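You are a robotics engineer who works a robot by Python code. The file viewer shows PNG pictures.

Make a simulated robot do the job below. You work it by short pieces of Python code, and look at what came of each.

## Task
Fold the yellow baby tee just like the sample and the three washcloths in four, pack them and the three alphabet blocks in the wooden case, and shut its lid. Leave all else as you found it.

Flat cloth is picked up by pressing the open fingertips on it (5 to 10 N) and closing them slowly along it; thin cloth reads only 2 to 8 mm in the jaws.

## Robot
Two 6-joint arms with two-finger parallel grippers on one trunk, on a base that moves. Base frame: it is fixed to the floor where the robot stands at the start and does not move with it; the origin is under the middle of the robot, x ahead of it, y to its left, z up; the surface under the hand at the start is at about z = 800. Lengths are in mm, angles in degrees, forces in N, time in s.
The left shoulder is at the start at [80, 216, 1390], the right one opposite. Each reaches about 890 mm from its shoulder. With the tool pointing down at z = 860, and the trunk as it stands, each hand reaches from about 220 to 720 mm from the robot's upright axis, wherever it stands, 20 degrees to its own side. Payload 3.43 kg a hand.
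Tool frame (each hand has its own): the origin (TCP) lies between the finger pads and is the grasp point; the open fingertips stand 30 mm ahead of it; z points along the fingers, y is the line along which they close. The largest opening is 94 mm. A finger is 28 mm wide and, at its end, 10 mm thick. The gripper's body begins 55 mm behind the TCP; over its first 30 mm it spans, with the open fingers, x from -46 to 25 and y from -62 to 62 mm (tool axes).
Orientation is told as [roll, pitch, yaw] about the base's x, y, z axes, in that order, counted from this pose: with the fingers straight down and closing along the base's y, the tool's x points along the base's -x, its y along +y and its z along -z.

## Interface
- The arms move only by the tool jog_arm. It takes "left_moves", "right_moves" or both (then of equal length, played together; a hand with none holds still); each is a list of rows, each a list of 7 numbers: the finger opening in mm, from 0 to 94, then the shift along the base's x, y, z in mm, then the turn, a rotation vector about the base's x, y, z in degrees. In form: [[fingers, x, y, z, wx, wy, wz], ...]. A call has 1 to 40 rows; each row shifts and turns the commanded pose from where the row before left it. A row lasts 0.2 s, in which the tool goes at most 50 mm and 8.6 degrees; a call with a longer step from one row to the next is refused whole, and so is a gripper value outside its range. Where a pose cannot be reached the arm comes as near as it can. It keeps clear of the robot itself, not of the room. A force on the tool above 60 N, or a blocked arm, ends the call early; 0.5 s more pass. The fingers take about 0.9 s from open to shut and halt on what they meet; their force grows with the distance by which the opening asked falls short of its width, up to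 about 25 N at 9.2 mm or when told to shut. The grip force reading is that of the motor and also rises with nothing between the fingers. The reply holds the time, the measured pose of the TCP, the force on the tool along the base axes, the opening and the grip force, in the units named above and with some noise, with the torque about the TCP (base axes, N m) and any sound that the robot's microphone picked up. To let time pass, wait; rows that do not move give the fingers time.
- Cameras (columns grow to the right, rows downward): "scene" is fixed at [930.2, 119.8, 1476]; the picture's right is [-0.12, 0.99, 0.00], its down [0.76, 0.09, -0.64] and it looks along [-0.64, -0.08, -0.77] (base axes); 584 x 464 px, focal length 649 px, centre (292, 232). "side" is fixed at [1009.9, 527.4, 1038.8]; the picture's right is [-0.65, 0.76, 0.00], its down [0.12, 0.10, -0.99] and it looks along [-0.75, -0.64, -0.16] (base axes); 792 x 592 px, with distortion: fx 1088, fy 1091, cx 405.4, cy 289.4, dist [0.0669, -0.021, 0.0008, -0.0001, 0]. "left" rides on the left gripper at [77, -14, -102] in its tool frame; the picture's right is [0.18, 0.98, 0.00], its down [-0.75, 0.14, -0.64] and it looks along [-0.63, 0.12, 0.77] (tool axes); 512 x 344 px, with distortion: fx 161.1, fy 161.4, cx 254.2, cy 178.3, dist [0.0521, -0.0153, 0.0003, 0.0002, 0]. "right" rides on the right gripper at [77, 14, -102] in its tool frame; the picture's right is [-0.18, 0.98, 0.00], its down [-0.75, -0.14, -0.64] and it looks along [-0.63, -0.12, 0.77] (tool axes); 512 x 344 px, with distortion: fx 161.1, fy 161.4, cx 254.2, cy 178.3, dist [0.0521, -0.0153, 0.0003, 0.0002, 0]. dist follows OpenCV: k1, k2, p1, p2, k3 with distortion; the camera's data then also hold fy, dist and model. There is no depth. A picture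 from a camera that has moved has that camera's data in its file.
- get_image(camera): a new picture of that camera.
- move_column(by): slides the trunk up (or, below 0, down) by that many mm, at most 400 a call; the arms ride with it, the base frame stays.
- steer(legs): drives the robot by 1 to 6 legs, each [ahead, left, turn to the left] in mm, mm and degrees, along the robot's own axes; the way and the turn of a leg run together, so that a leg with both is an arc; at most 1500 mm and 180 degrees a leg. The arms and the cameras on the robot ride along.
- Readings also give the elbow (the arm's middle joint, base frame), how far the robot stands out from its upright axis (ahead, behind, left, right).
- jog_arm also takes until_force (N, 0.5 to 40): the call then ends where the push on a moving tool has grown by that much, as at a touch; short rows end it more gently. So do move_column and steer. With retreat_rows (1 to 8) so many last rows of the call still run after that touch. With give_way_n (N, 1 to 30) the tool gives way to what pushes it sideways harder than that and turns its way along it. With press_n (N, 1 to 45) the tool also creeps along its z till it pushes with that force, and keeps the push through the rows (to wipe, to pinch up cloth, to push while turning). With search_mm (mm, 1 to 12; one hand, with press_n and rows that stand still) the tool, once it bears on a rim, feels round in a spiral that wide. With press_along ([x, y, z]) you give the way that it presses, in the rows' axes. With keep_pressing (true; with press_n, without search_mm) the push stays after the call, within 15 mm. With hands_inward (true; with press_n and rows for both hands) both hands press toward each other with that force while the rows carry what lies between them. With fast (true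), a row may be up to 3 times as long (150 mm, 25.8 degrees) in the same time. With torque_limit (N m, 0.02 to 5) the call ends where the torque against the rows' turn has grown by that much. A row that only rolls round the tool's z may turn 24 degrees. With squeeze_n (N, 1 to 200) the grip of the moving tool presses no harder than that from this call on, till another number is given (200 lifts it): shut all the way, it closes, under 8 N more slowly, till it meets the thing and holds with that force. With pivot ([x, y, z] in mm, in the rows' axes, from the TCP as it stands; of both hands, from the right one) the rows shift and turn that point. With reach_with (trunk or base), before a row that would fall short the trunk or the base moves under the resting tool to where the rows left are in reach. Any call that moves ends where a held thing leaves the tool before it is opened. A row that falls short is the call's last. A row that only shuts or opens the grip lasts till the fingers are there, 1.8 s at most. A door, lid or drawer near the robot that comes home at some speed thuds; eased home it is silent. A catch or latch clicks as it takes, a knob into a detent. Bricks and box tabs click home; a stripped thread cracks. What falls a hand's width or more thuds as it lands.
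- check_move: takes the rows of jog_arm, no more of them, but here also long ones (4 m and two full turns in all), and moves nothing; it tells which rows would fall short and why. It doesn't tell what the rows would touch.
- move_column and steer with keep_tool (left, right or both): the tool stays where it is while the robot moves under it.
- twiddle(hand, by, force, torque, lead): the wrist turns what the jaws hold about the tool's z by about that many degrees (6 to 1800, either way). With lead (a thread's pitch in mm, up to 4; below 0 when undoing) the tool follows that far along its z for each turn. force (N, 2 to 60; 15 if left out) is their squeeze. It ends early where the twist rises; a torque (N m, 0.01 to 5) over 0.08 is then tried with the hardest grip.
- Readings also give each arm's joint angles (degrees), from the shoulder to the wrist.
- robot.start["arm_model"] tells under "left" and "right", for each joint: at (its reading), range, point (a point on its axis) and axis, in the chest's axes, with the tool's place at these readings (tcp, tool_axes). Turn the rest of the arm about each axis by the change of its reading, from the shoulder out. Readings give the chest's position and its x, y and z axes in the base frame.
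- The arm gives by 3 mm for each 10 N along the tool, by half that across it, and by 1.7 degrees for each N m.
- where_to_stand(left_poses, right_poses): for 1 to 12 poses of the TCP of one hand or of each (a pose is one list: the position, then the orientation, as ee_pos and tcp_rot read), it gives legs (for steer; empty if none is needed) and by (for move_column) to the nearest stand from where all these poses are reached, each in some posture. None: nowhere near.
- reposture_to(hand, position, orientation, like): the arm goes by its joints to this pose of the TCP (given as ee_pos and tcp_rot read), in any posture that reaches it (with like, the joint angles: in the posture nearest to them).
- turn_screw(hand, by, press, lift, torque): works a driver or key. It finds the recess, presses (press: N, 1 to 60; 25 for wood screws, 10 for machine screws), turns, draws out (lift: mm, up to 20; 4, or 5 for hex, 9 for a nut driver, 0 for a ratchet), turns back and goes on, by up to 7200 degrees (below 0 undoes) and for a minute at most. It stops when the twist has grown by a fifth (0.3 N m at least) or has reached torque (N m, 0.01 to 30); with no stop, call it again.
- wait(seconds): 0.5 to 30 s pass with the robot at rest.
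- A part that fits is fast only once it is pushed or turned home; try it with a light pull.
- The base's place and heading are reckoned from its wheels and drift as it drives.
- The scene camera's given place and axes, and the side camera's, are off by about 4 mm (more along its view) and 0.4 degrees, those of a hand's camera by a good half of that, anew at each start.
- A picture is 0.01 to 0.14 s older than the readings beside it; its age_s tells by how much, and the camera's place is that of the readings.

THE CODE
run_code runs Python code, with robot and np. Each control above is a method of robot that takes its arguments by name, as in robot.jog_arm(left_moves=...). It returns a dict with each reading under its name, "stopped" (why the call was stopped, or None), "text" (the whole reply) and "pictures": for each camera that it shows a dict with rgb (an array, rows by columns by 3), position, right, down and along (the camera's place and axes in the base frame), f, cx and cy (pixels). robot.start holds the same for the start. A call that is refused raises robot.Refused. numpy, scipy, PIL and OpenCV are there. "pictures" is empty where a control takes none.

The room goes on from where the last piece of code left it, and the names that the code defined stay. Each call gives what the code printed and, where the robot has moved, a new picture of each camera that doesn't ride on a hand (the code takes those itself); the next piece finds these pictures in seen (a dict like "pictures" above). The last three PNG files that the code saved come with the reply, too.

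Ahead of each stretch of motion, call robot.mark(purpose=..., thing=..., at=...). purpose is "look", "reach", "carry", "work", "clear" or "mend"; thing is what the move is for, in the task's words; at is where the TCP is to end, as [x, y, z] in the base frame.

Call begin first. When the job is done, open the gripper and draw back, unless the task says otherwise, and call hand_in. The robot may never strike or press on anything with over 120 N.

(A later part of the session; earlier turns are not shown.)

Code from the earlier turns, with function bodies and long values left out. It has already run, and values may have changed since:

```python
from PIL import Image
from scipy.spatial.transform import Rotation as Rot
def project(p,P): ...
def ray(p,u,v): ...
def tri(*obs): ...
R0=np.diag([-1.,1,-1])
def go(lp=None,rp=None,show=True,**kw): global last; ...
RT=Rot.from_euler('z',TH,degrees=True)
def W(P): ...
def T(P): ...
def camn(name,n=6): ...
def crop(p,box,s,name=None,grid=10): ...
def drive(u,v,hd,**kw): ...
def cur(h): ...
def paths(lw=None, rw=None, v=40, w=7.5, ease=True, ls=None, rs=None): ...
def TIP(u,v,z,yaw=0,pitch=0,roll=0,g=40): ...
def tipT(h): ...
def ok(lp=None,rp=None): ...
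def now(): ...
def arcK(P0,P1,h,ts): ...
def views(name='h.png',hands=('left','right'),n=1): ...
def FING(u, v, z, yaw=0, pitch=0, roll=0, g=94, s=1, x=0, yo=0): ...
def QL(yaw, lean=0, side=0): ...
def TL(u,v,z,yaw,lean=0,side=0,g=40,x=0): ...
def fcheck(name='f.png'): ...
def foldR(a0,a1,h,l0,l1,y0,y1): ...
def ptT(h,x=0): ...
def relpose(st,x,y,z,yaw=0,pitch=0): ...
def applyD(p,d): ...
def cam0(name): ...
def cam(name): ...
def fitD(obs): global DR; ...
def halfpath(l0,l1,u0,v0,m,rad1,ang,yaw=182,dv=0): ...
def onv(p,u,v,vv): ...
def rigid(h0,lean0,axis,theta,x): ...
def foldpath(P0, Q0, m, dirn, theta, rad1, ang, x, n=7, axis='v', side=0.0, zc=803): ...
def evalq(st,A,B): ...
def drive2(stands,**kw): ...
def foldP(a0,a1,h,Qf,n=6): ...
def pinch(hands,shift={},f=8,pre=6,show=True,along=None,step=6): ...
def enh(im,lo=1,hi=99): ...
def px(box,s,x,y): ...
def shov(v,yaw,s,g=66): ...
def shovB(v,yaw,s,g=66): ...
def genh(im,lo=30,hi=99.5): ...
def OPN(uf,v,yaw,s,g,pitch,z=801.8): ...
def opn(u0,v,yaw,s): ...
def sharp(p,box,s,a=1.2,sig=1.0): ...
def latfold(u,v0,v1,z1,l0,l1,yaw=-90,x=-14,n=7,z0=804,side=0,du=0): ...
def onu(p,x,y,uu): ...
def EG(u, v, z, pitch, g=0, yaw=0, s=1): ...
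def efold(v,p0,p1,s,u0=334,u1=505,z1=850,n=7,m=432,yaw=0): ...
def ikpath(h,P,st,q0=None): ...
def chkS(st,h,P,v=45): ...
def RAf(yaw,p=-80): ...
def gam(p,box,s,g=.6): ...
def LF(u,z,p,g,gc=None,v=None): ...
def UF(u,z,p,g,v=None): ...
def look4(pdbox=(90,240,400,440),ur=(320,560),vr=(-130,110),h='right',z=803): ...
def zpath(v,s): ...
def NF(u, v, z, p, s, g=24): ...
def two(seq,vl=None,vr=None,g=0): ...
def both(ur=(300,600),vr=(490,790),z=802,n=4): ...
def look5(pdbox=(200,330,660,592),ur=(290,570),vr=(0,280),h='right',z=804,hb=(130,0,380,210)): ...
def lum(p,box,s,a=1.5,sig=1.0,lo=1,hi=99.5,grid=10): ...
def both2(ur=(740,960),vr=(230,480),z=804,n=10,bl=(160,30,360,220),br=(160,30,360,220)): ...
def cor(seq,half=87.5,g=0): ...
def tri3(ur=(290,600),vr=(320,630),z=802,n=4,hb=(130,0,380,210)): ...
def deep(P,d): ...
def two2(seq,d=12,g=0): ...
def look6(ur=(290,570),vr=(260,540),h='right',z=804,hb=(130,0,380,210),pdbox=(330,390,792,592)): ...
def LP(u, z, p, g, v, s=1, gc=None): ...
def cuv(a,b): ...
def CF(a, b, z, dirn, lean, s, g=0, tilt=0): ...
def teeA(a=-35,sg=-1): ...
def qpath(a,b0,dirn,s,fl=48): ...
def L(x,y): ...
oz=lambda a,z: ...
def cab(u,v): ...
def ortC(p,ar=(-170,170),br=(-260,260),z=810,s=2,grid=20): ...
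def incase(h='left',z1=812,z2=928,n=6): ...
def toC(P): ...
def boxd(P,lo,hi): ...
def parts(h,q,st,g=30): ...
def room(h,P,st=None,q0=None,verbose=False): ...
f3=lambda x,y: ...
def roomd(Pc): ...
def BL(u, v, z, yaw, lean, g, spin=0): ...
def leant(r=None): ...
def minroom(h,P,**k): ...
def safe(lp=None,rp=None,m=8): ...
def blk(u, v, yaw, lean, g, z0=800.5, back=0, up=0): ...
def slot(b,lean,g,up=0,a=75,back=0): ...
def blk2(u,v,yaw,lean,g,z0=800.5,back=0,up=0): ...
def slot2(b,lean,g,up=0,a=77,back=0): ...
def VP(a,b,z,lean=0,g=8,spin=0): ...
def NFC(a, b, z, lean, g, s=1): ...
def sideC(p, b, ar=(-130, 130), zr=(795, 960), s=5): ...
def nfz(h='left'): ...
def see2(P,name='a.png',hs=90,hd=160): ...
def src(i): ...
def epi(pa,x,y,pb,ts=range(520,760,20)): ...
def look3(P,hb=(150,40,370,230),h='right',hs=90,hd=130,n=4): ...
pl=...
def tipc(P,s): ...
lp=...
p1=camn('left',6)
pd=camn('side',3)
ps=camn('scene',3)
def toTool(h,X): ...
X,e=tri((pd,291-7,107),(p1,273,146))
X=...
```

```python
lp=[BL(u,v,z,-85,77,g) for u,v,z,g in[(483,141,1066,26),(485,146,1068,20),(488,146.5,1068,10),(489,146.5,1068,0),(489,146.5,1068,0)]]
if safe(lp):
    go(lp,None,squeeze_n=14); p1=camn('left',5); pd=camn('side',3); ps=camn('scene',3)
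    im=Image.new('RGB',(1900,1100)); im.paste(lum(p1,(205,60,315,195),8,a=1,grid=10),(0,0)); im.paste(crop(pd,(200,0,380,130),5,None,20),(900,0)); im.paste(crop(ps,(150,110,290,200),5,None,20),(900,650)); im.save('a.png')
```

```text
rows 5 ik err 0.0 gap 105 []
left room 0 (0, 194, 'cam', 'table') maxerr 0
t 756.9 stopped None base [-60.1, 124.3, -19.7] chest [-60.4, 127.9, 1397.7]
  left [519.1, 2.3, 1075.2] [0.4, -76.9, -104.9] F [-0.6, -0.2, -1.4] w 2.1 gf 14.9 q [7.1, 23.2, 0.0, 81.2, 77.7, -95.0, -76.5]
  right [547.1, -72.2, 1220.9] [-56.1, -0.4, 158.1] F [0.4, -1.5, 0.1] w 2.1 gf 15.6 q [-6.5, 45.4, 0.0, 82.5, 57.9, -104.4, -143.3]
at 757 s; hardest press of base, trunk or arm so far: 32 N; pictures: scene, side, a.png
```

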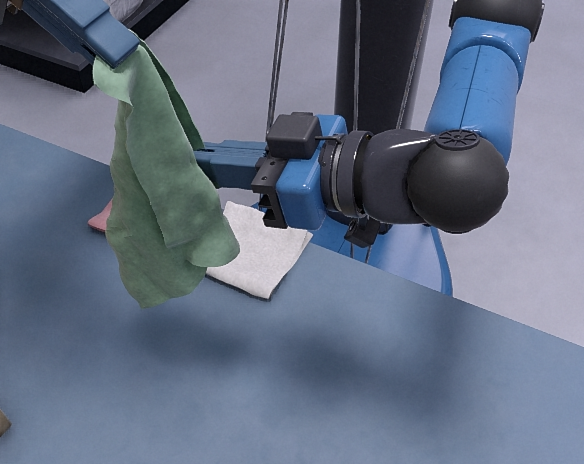

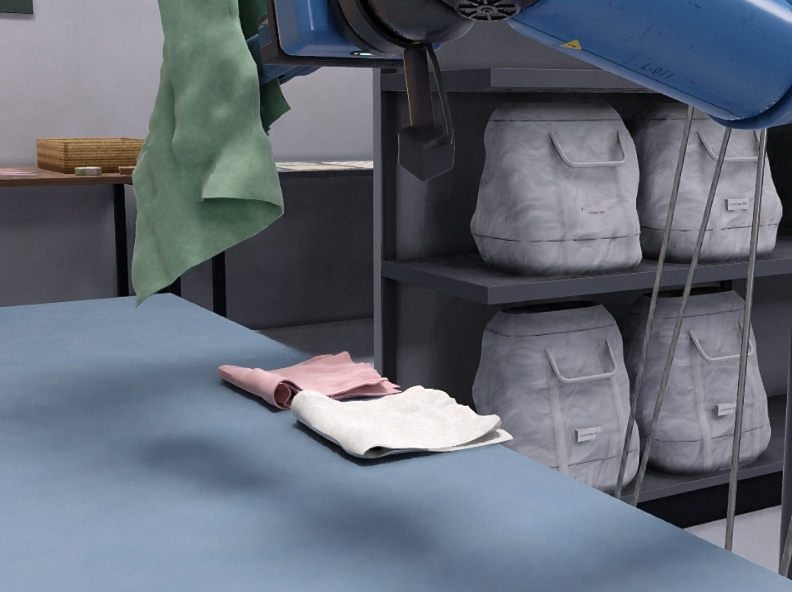

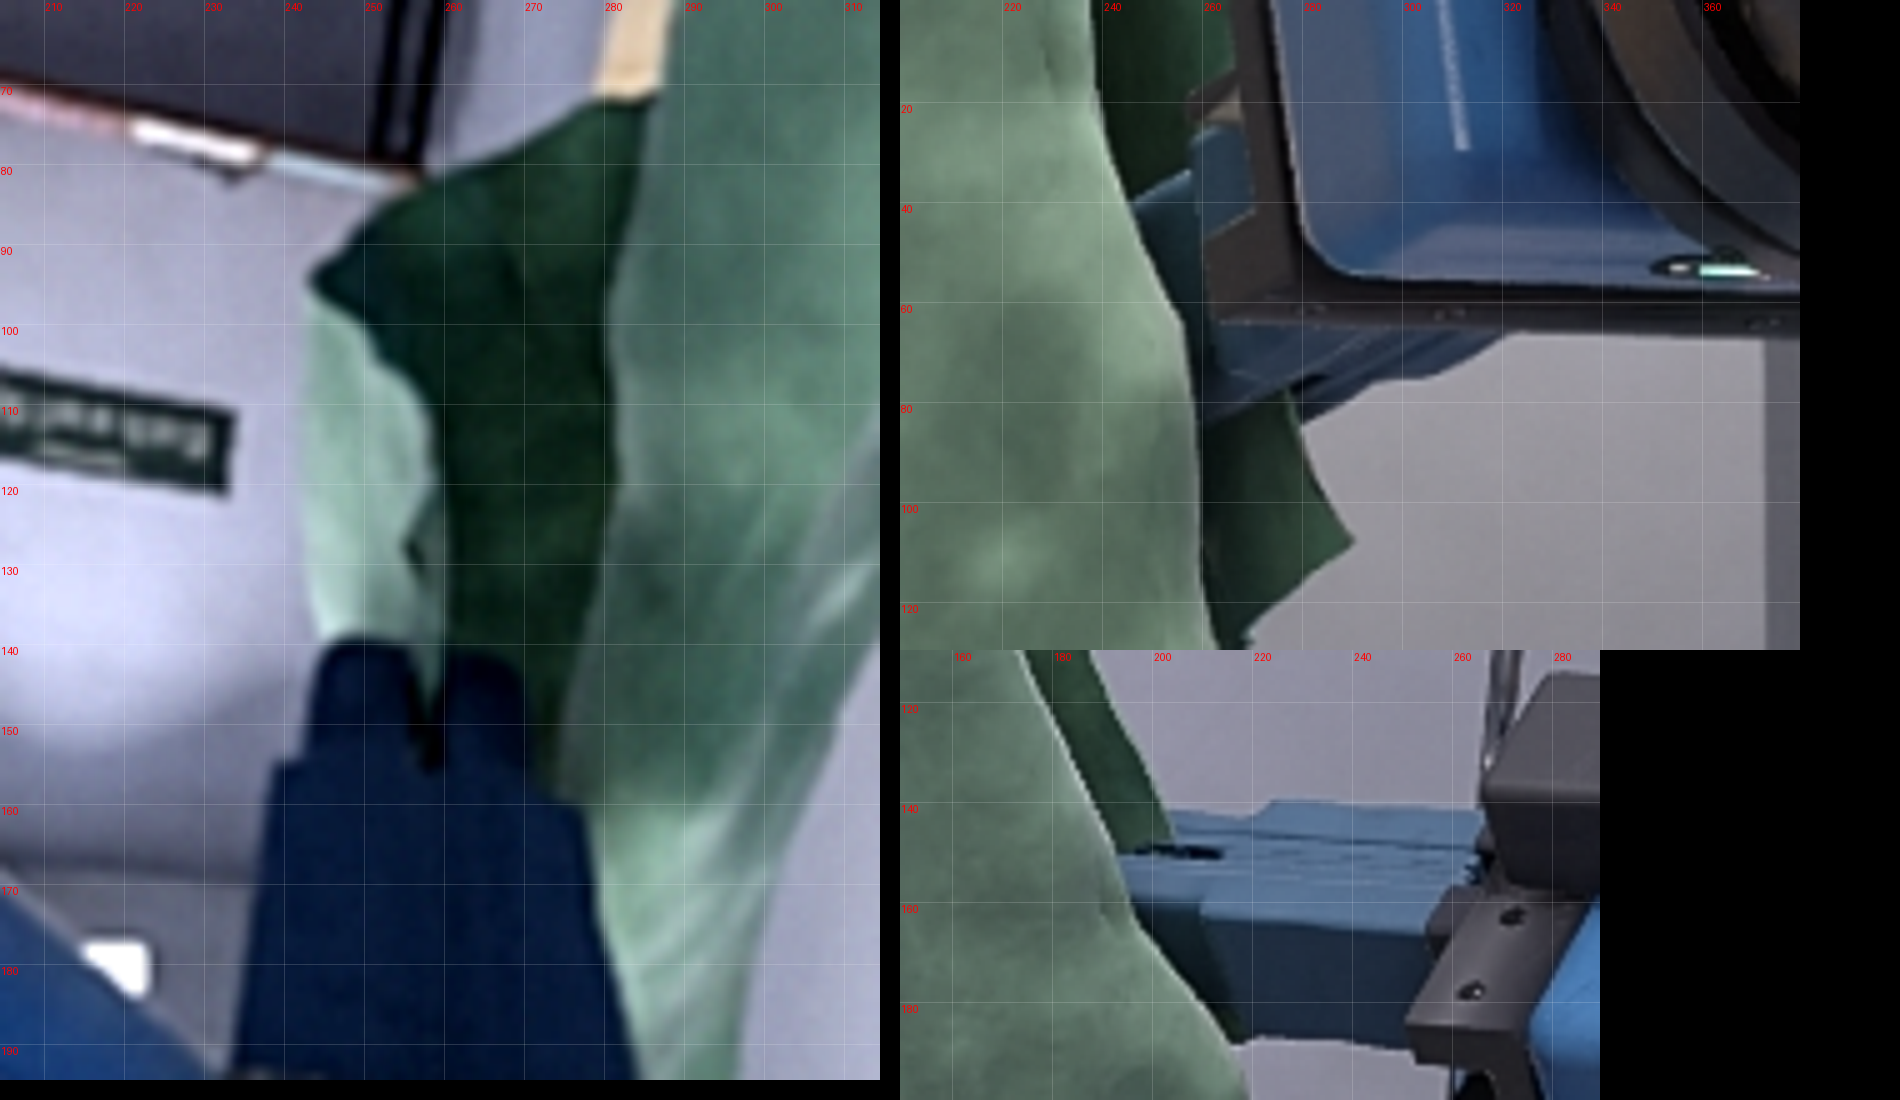

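```python
def EGR(u,v,z,p,g=0,phi=9):
    # right-hand edge grip, fingers splayed outward by phi about the closing axis
    Q=RT*Rot.from_euler('y',p,degrees=True)*Rot.from_euler('x',-phi,degrees=True)*Rot.from_euler('z',90,degrees=True)
    return (W([u,v,z])-30*(Q.as_matrix()@R0)[:,2],Q,g)
x=EGR(440,11,1120,-40); print(T((x[1].as_matrix()@R0)[:,2]).round(2))
rw=[BL(520,105,1188,62,55,0,90),BL(485,58,1158,30,50,0,90),EGR(440,14,1120,-42)]
lw=[BL(478,168,1082,-60,66,0,-28),BL(462,180,1102,-30,54,0,-60),EG(440,180,1120,-42,0,0,-1)]
lp,rp=paths(lw,rw,v=24,w=7)
print([round(np.linalg.norm((a[0]+30*(a[1].as_matrix()@R0)[:,2])-(b[0]+30*(b[1].as_matrix()@R0)[:,2]))) for a,b in zip(lp,rp)])
if safe(lp,rp):
    robot.mark(purpose='mend',thing='green washcloth',at=rp[-1][0].tolist())
    go(lp,rp); print(leant())
    ps,pd,pl=look3([450,97,1010],hb=(150,10,370,200),h='left',hs=150,hd=200)
```

```text
[ 0.63 -0.16 -0.76]
[144, 141, 137, 134, 131, 129, 128, 129, 132, 136, 142, 147, 152, 158, 163, 166]
rows 16 ik err 0.0 gap 33 []
left room 0 (0, 201, 'cam', 'table') maxerr 0
right room 0 (0, 307, 'body', 'front') maxerr 0
t 760.6 stopped None base [-60.1, 124.3, -19.7] chest [-60.5, 128.0, 1397.7]
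  left [457.2, 28.9, 1142.7] [42.0, 0.1, -109.5] F [0.1, 0.6, -0.8] w 2.1 gf 14.9 q [-23.9, 13.7, 0.0, 131.8, -16.6, -105.5, -76.2]
  right [402.5, -123.5, 1141.8] [-42.5, 6.7, 64.5] F [-0.4, 1.4, 3.3] w 2.1 gf 15.2 q [-28.7, 15.1, 0.0, 128.7, -28.3, -106.9, -75.6]
[]
at 762 s; hardest press of base, trunk or arm so far: 32 N; pictures: scene, side, a.png
```

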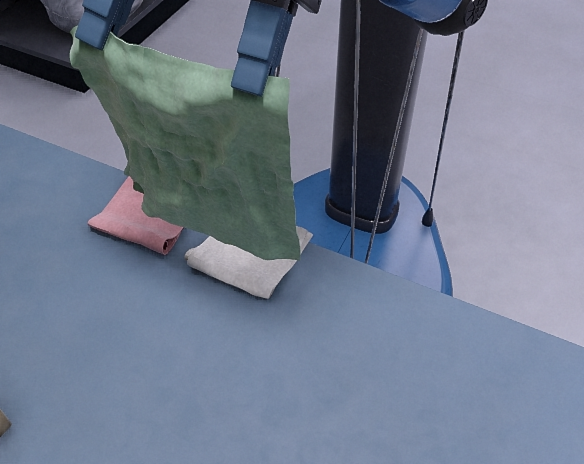

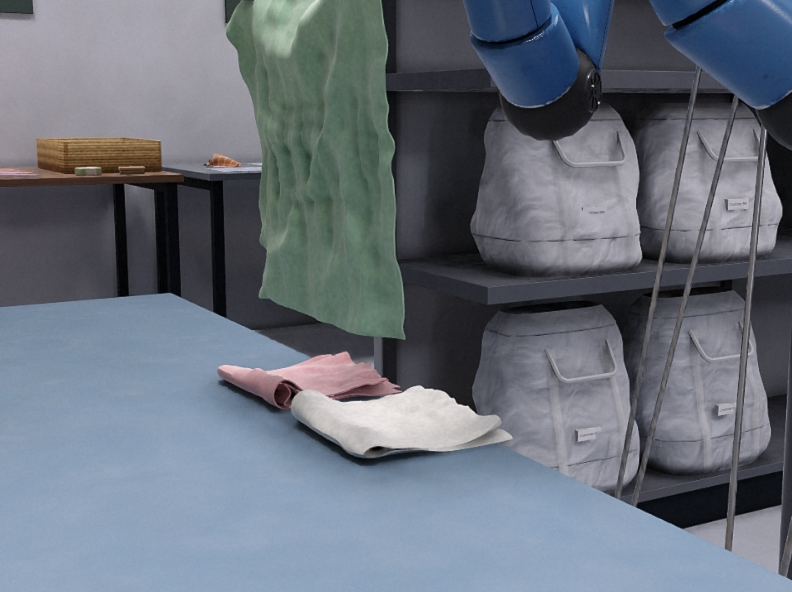

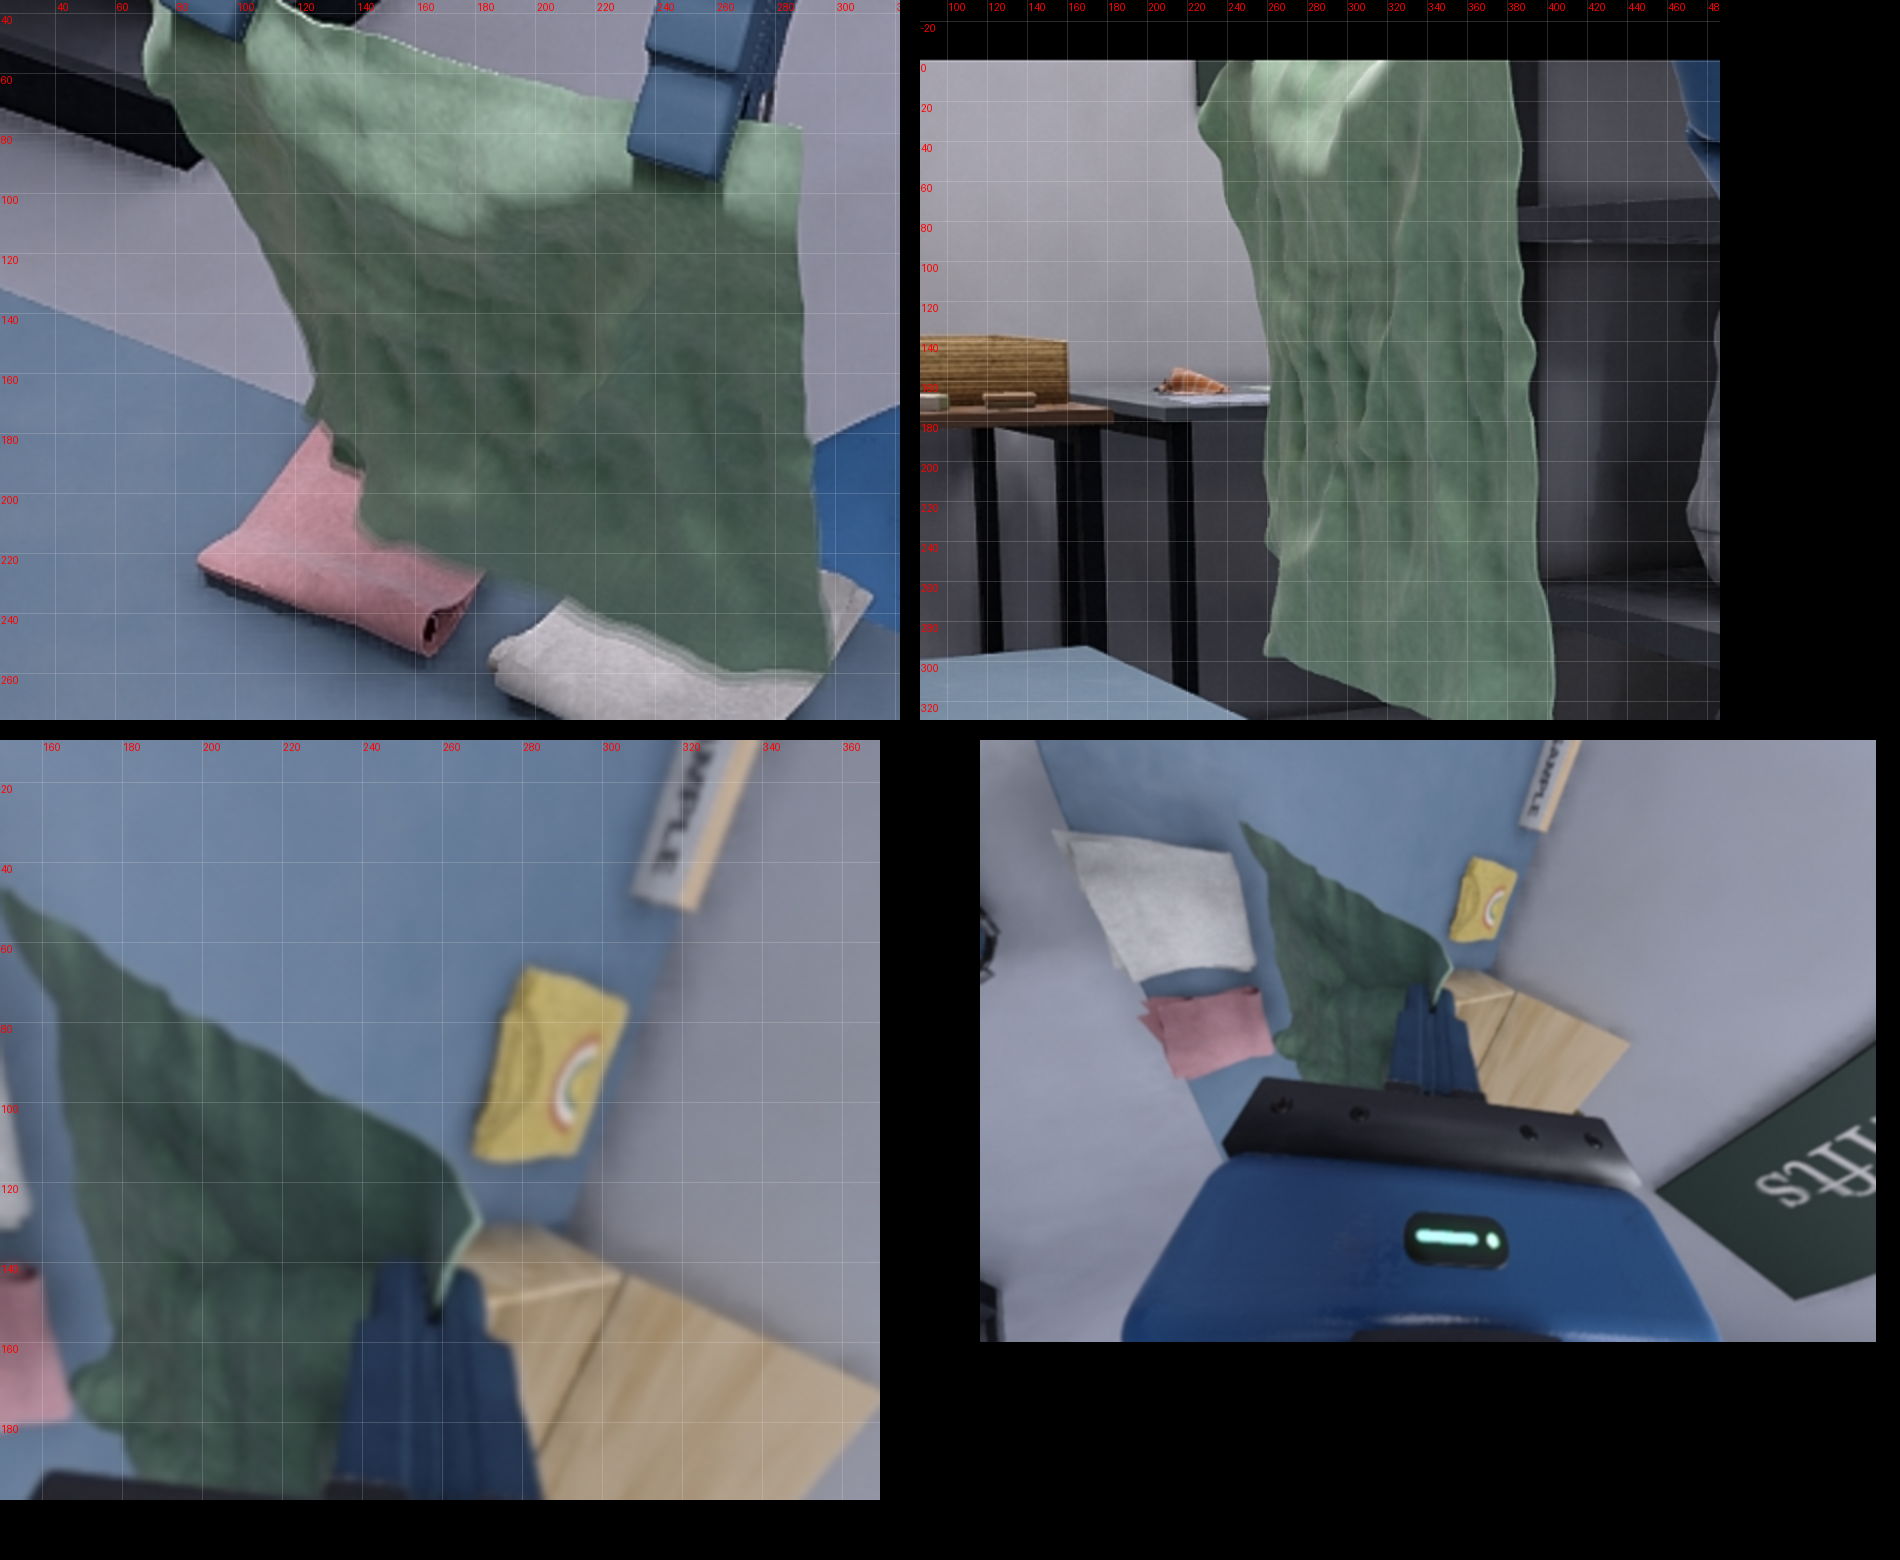

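```python
robot.mark(purpose='mend',thing='green washcloth',at=EGR(546,296,862,2)[0].tolist())
drive(-110,383,0.3); print(tipT('left'),tipT('right'))
VL,VR=465,297
def two3(seq,g=0,dr=0):
    return [EG(s[0],VL,s[1],s[2],s[3] if len(s)>3 else g,0,-1) for s in seq],[EGR(s[0]+dr,VR,s[1],s[2],s[3] if len(s)>3 else g) for s in seq]
s1=[(365,1095,-40),(305,1052,-34),(293,975,-25),(298,900,-11),(312,868,-5),(345,852,2),(430,850,6),(500,854,4),(540,862,2)]
LA,RA=two3(s1); lp,rp=paths(LA,RA,v=28)
print(len(lp))
if safe(lp,rp):
    go(lp,rp); print(leant()); pl,pr,ps=tri3((290,600),(225,535))
```

```text
t 765.1 stopped None base [23.9, 400.4, -19.7] chest [24.0, 401.2, 1397.7]
  left [542.2, 304.4, 1143.0] [42.1, 0.0, -109.2] F [1.4, 2.6, -0.6] w 2.1 gf 15.1 q [-23.9, 13.7, 0.0, 131.8, -16.6, -105.4, -76.2]
  right [488.4, 152.1, 1141.9] [-42.5, 6.7, 64.8] F [-1.2, 1.6, 0.8] w 2.1 gf 15.2 q [-28.7, 15.1, 0.0, 128.7, -28.2, -106.9, -75.6]
stand [-111.  385.] -0.2
[ 429.6  468.  1120.7] [ 429.5  301.8 1119.9]
22
rows 22 ik err 0.0 gap 34 []
left room 16 (0, 128, 'body', 'table') maxerr 0
right room 16 (0, 120, 'body', 'table') maxerr 0
t 771.5 stopped None base [23.9, 400.2, -19.7] chest [23.6, 399.6, 1397.7]
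  left [664.8, 256.1, 892.0] [-2.1, 0.1, -109.8] F [0.0, 0.1, -0.5] w 2.1 gf 14.5 q [-13.3, 45.6, 0.0, 37.7, 0.4, -85.4, -77.0]
  right [610.8, 102.7, 891.0] [2.0, 8.8, 70.5] F [0.5, -0.6, -0.7] w 2.1 gf 14.8 q [-15.7, 48.5, 0.0, 31.5, -8.0, -84.4, -73.1]
[]
at 772 s; hardest press of base, trunk or arm so far: 32 N; pictures: scene, side, a.png
```

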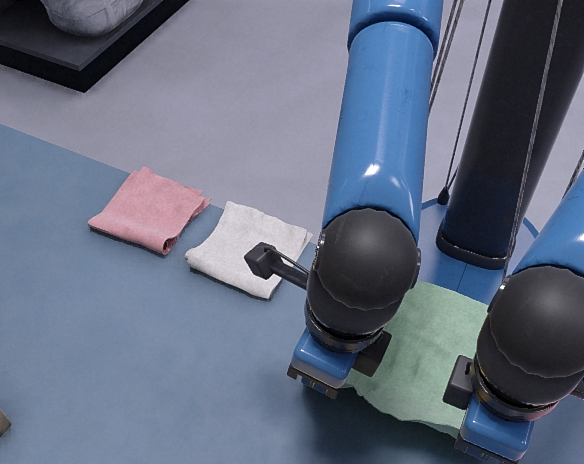

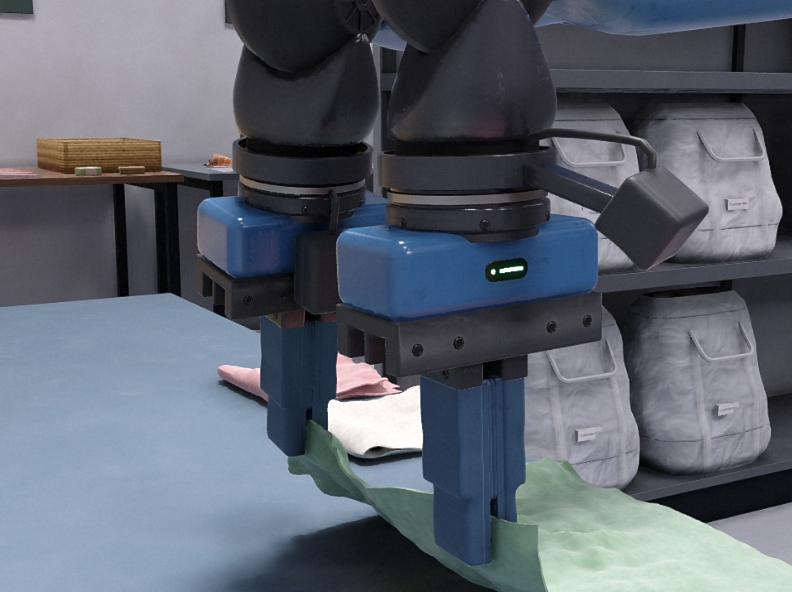

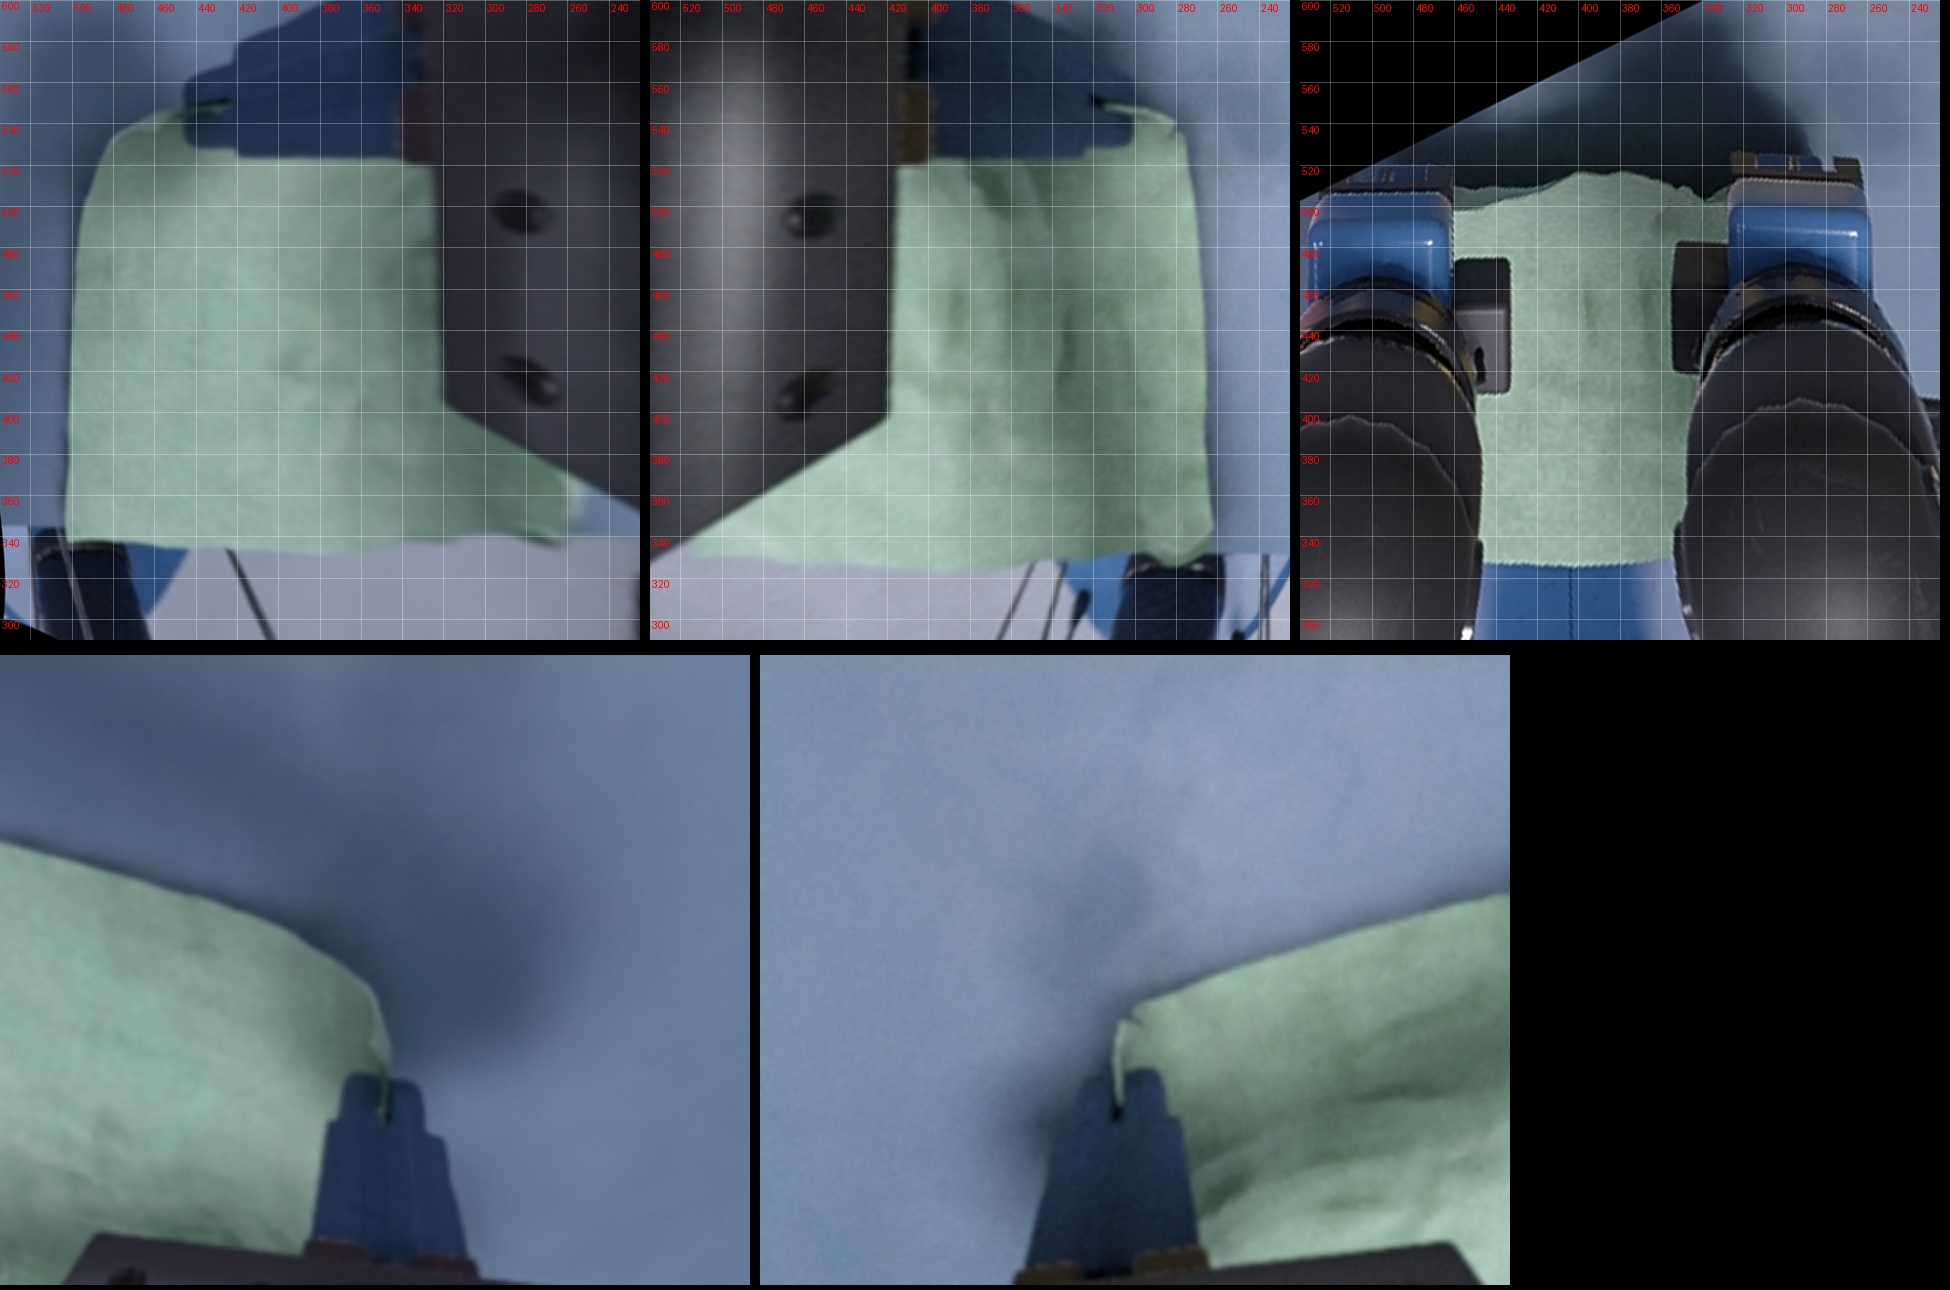

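```python
LA,RA=two3([(546,862,2),(550,863,2),(550,863,2)])
s3=[(514,887,1),(469,903,0),(425,891,-6),(395,862,-18),(379,839,-32)]
LB,RB=two3(s3); l2,r2=paths(LB,RB,v=24,ls=LA[-1],rs=RA[-1])
if safe(LA+l2,RA+r2):
    robot.mark(purpose='work',thing='green washcloth',at=EGR(365,VR,822,-55)[0].tolist())
    go(LA+l2,RA+r2); pl,pr,ps=tri3((290,600),(225,535))
```

```text
rows 14 ik err 0.0 gap 35 []
left room 13 (0, 109, 'wrist', 'table') maxerr 0
right room 13 (0, 104, 'body', 'table') maxerr 0
t 774.8 stopped None base [23.9, 400.2, -19.7] chest [23.6, 399.6, 1397.7]
  left [497.1, 315.0, 864.0] [32.1, 0.1, -109.5] F [1.4, 0.4, 1.6] w 2.1 gf 14.8 q [-25.7, -6.2, 0.0, 103.6, -14.4, -68.6, -62.5]
  right [442.9, 163.0, 863.8] [-32.5, 7.5, 65.6] F [-0.2, 1.3, 2.1] w 2.1 gf 15.4 q [-29.9, -4.2, 0.0, 101.1, -24.4, -74.1, -55.4]
at 775 s; hardest press of base, trunk or arm so far: 32 N; pictures: scene, side, a.png
```

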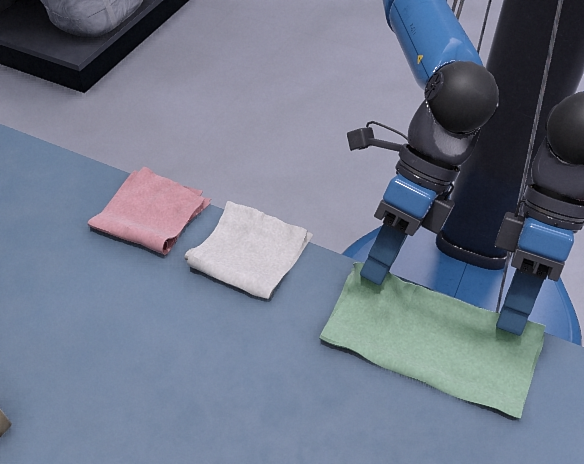

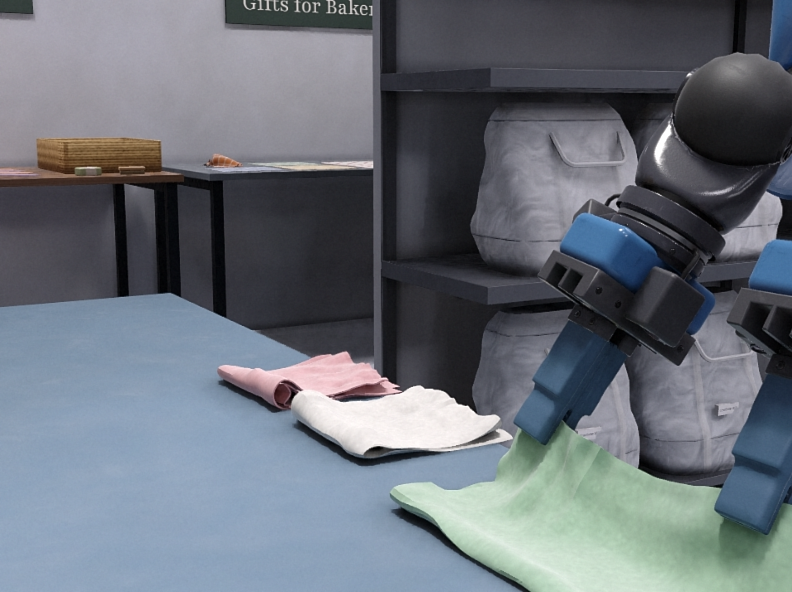

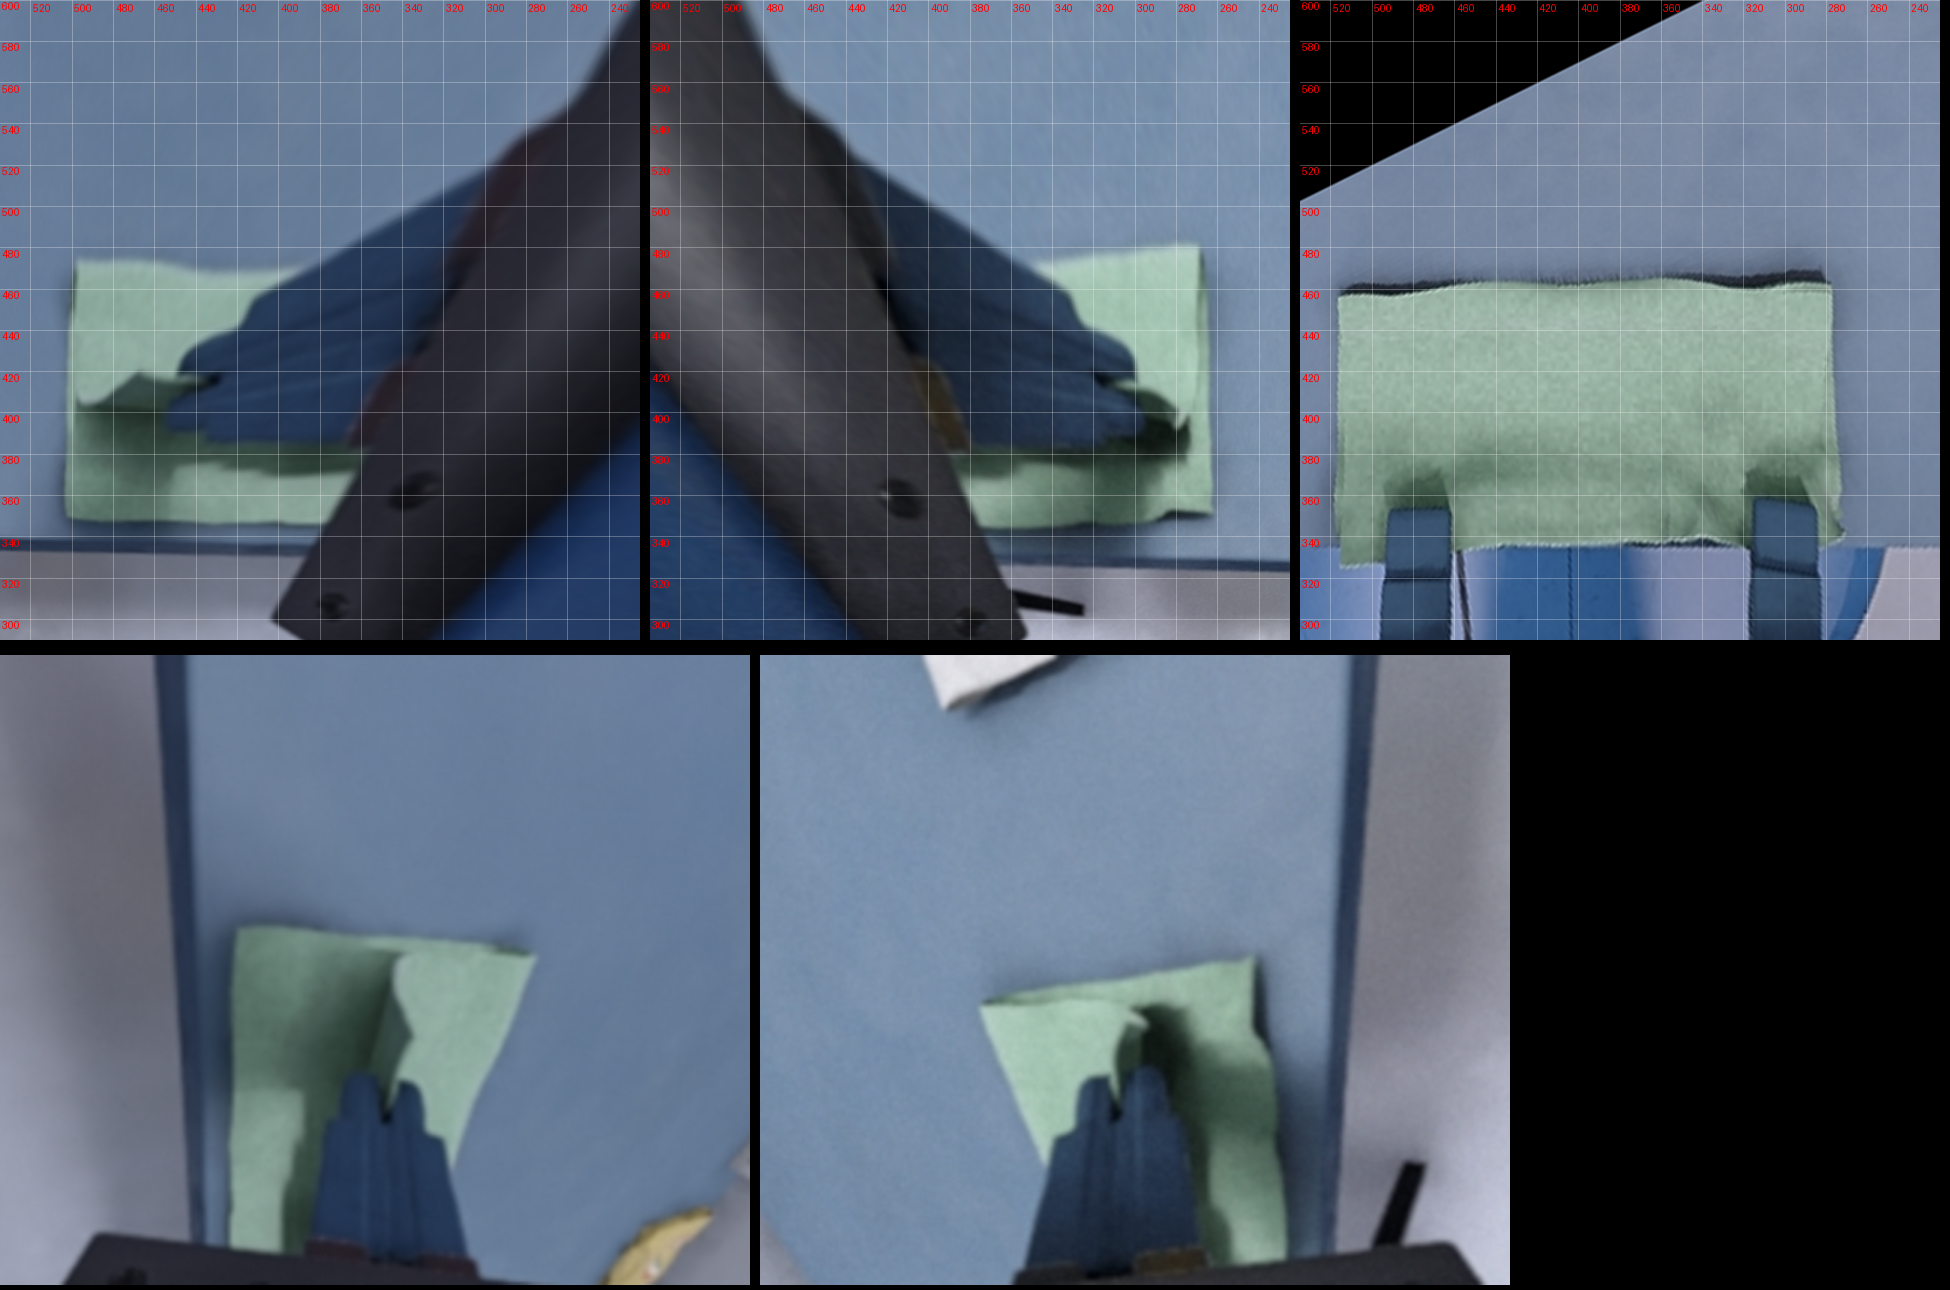

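```python
VR=295.5
s4=[(376,833,-39,0),(372,827,-46,0),(370,823,-52,0),(369,822,-55,0),(368,823,-56,18),(363,824,-57,23),(352,827,-57,25),(336,836,-56,33),(326,852,-52,44)]
l1,r1=two3(s4,dr=-2); r1=[(p+np.array([0,0,2]),Q,g) for p,Q,g in r1]
LA=[TIP(340,525,895,-85,-38,0,46),TIP(350,632,945,-70,-25,0,46)]
RA=[TIP(357,322,885,55,-28,0,62),TIP(403,378,862,2,-4,0,84)]
l2,r2=paths(LA,RA,v=42,w=8.2,ls=l1[-1],rs=r1[-1])
if safe(l1+l2,r1+r2):
    go(l1,r1,show=False)
    robot.mark(purpose='reach',thing='green washcloth',at=TIP(407,382,806,0,0,0,86)[0].tolist())
    go(l2,r2); pl,pr,ps=tri3((290,600),(225,535),z=805)
```

```text
rows 23 ik err 0.0 gap 37 []
left room 0 (0, 93, 'wrist', 'table') maxerr 0
right room 1 (0, 103, 'body', 'table') maxerr 0
t 781.0 stopped None base [23.9, 400.2, -19.7] chest [23.4, 399.8, 1397.7]
  left [529.5, 482.2, 972.5] [23.5, -8.3, -91.4] F [1.3, 0.4, 1.4] w 47.1 gf 0.0 q [6.3, -7.2, 0.0, 126.9, 2.8, -95.0, -75.7]
  right [504.1, 221.8, 892.1] [-0.2, -3.8, -17.4] F [-0.3, -2.8, 1.2] w 82.5 gf 0.1 q [-26.4, 18.5, 0.0, 83.8, -1.8, -98.9, 24.1]
at 781 s; hardest press of base, trunk or arm so far: 32 N; pictures: scene, side, a.png
```

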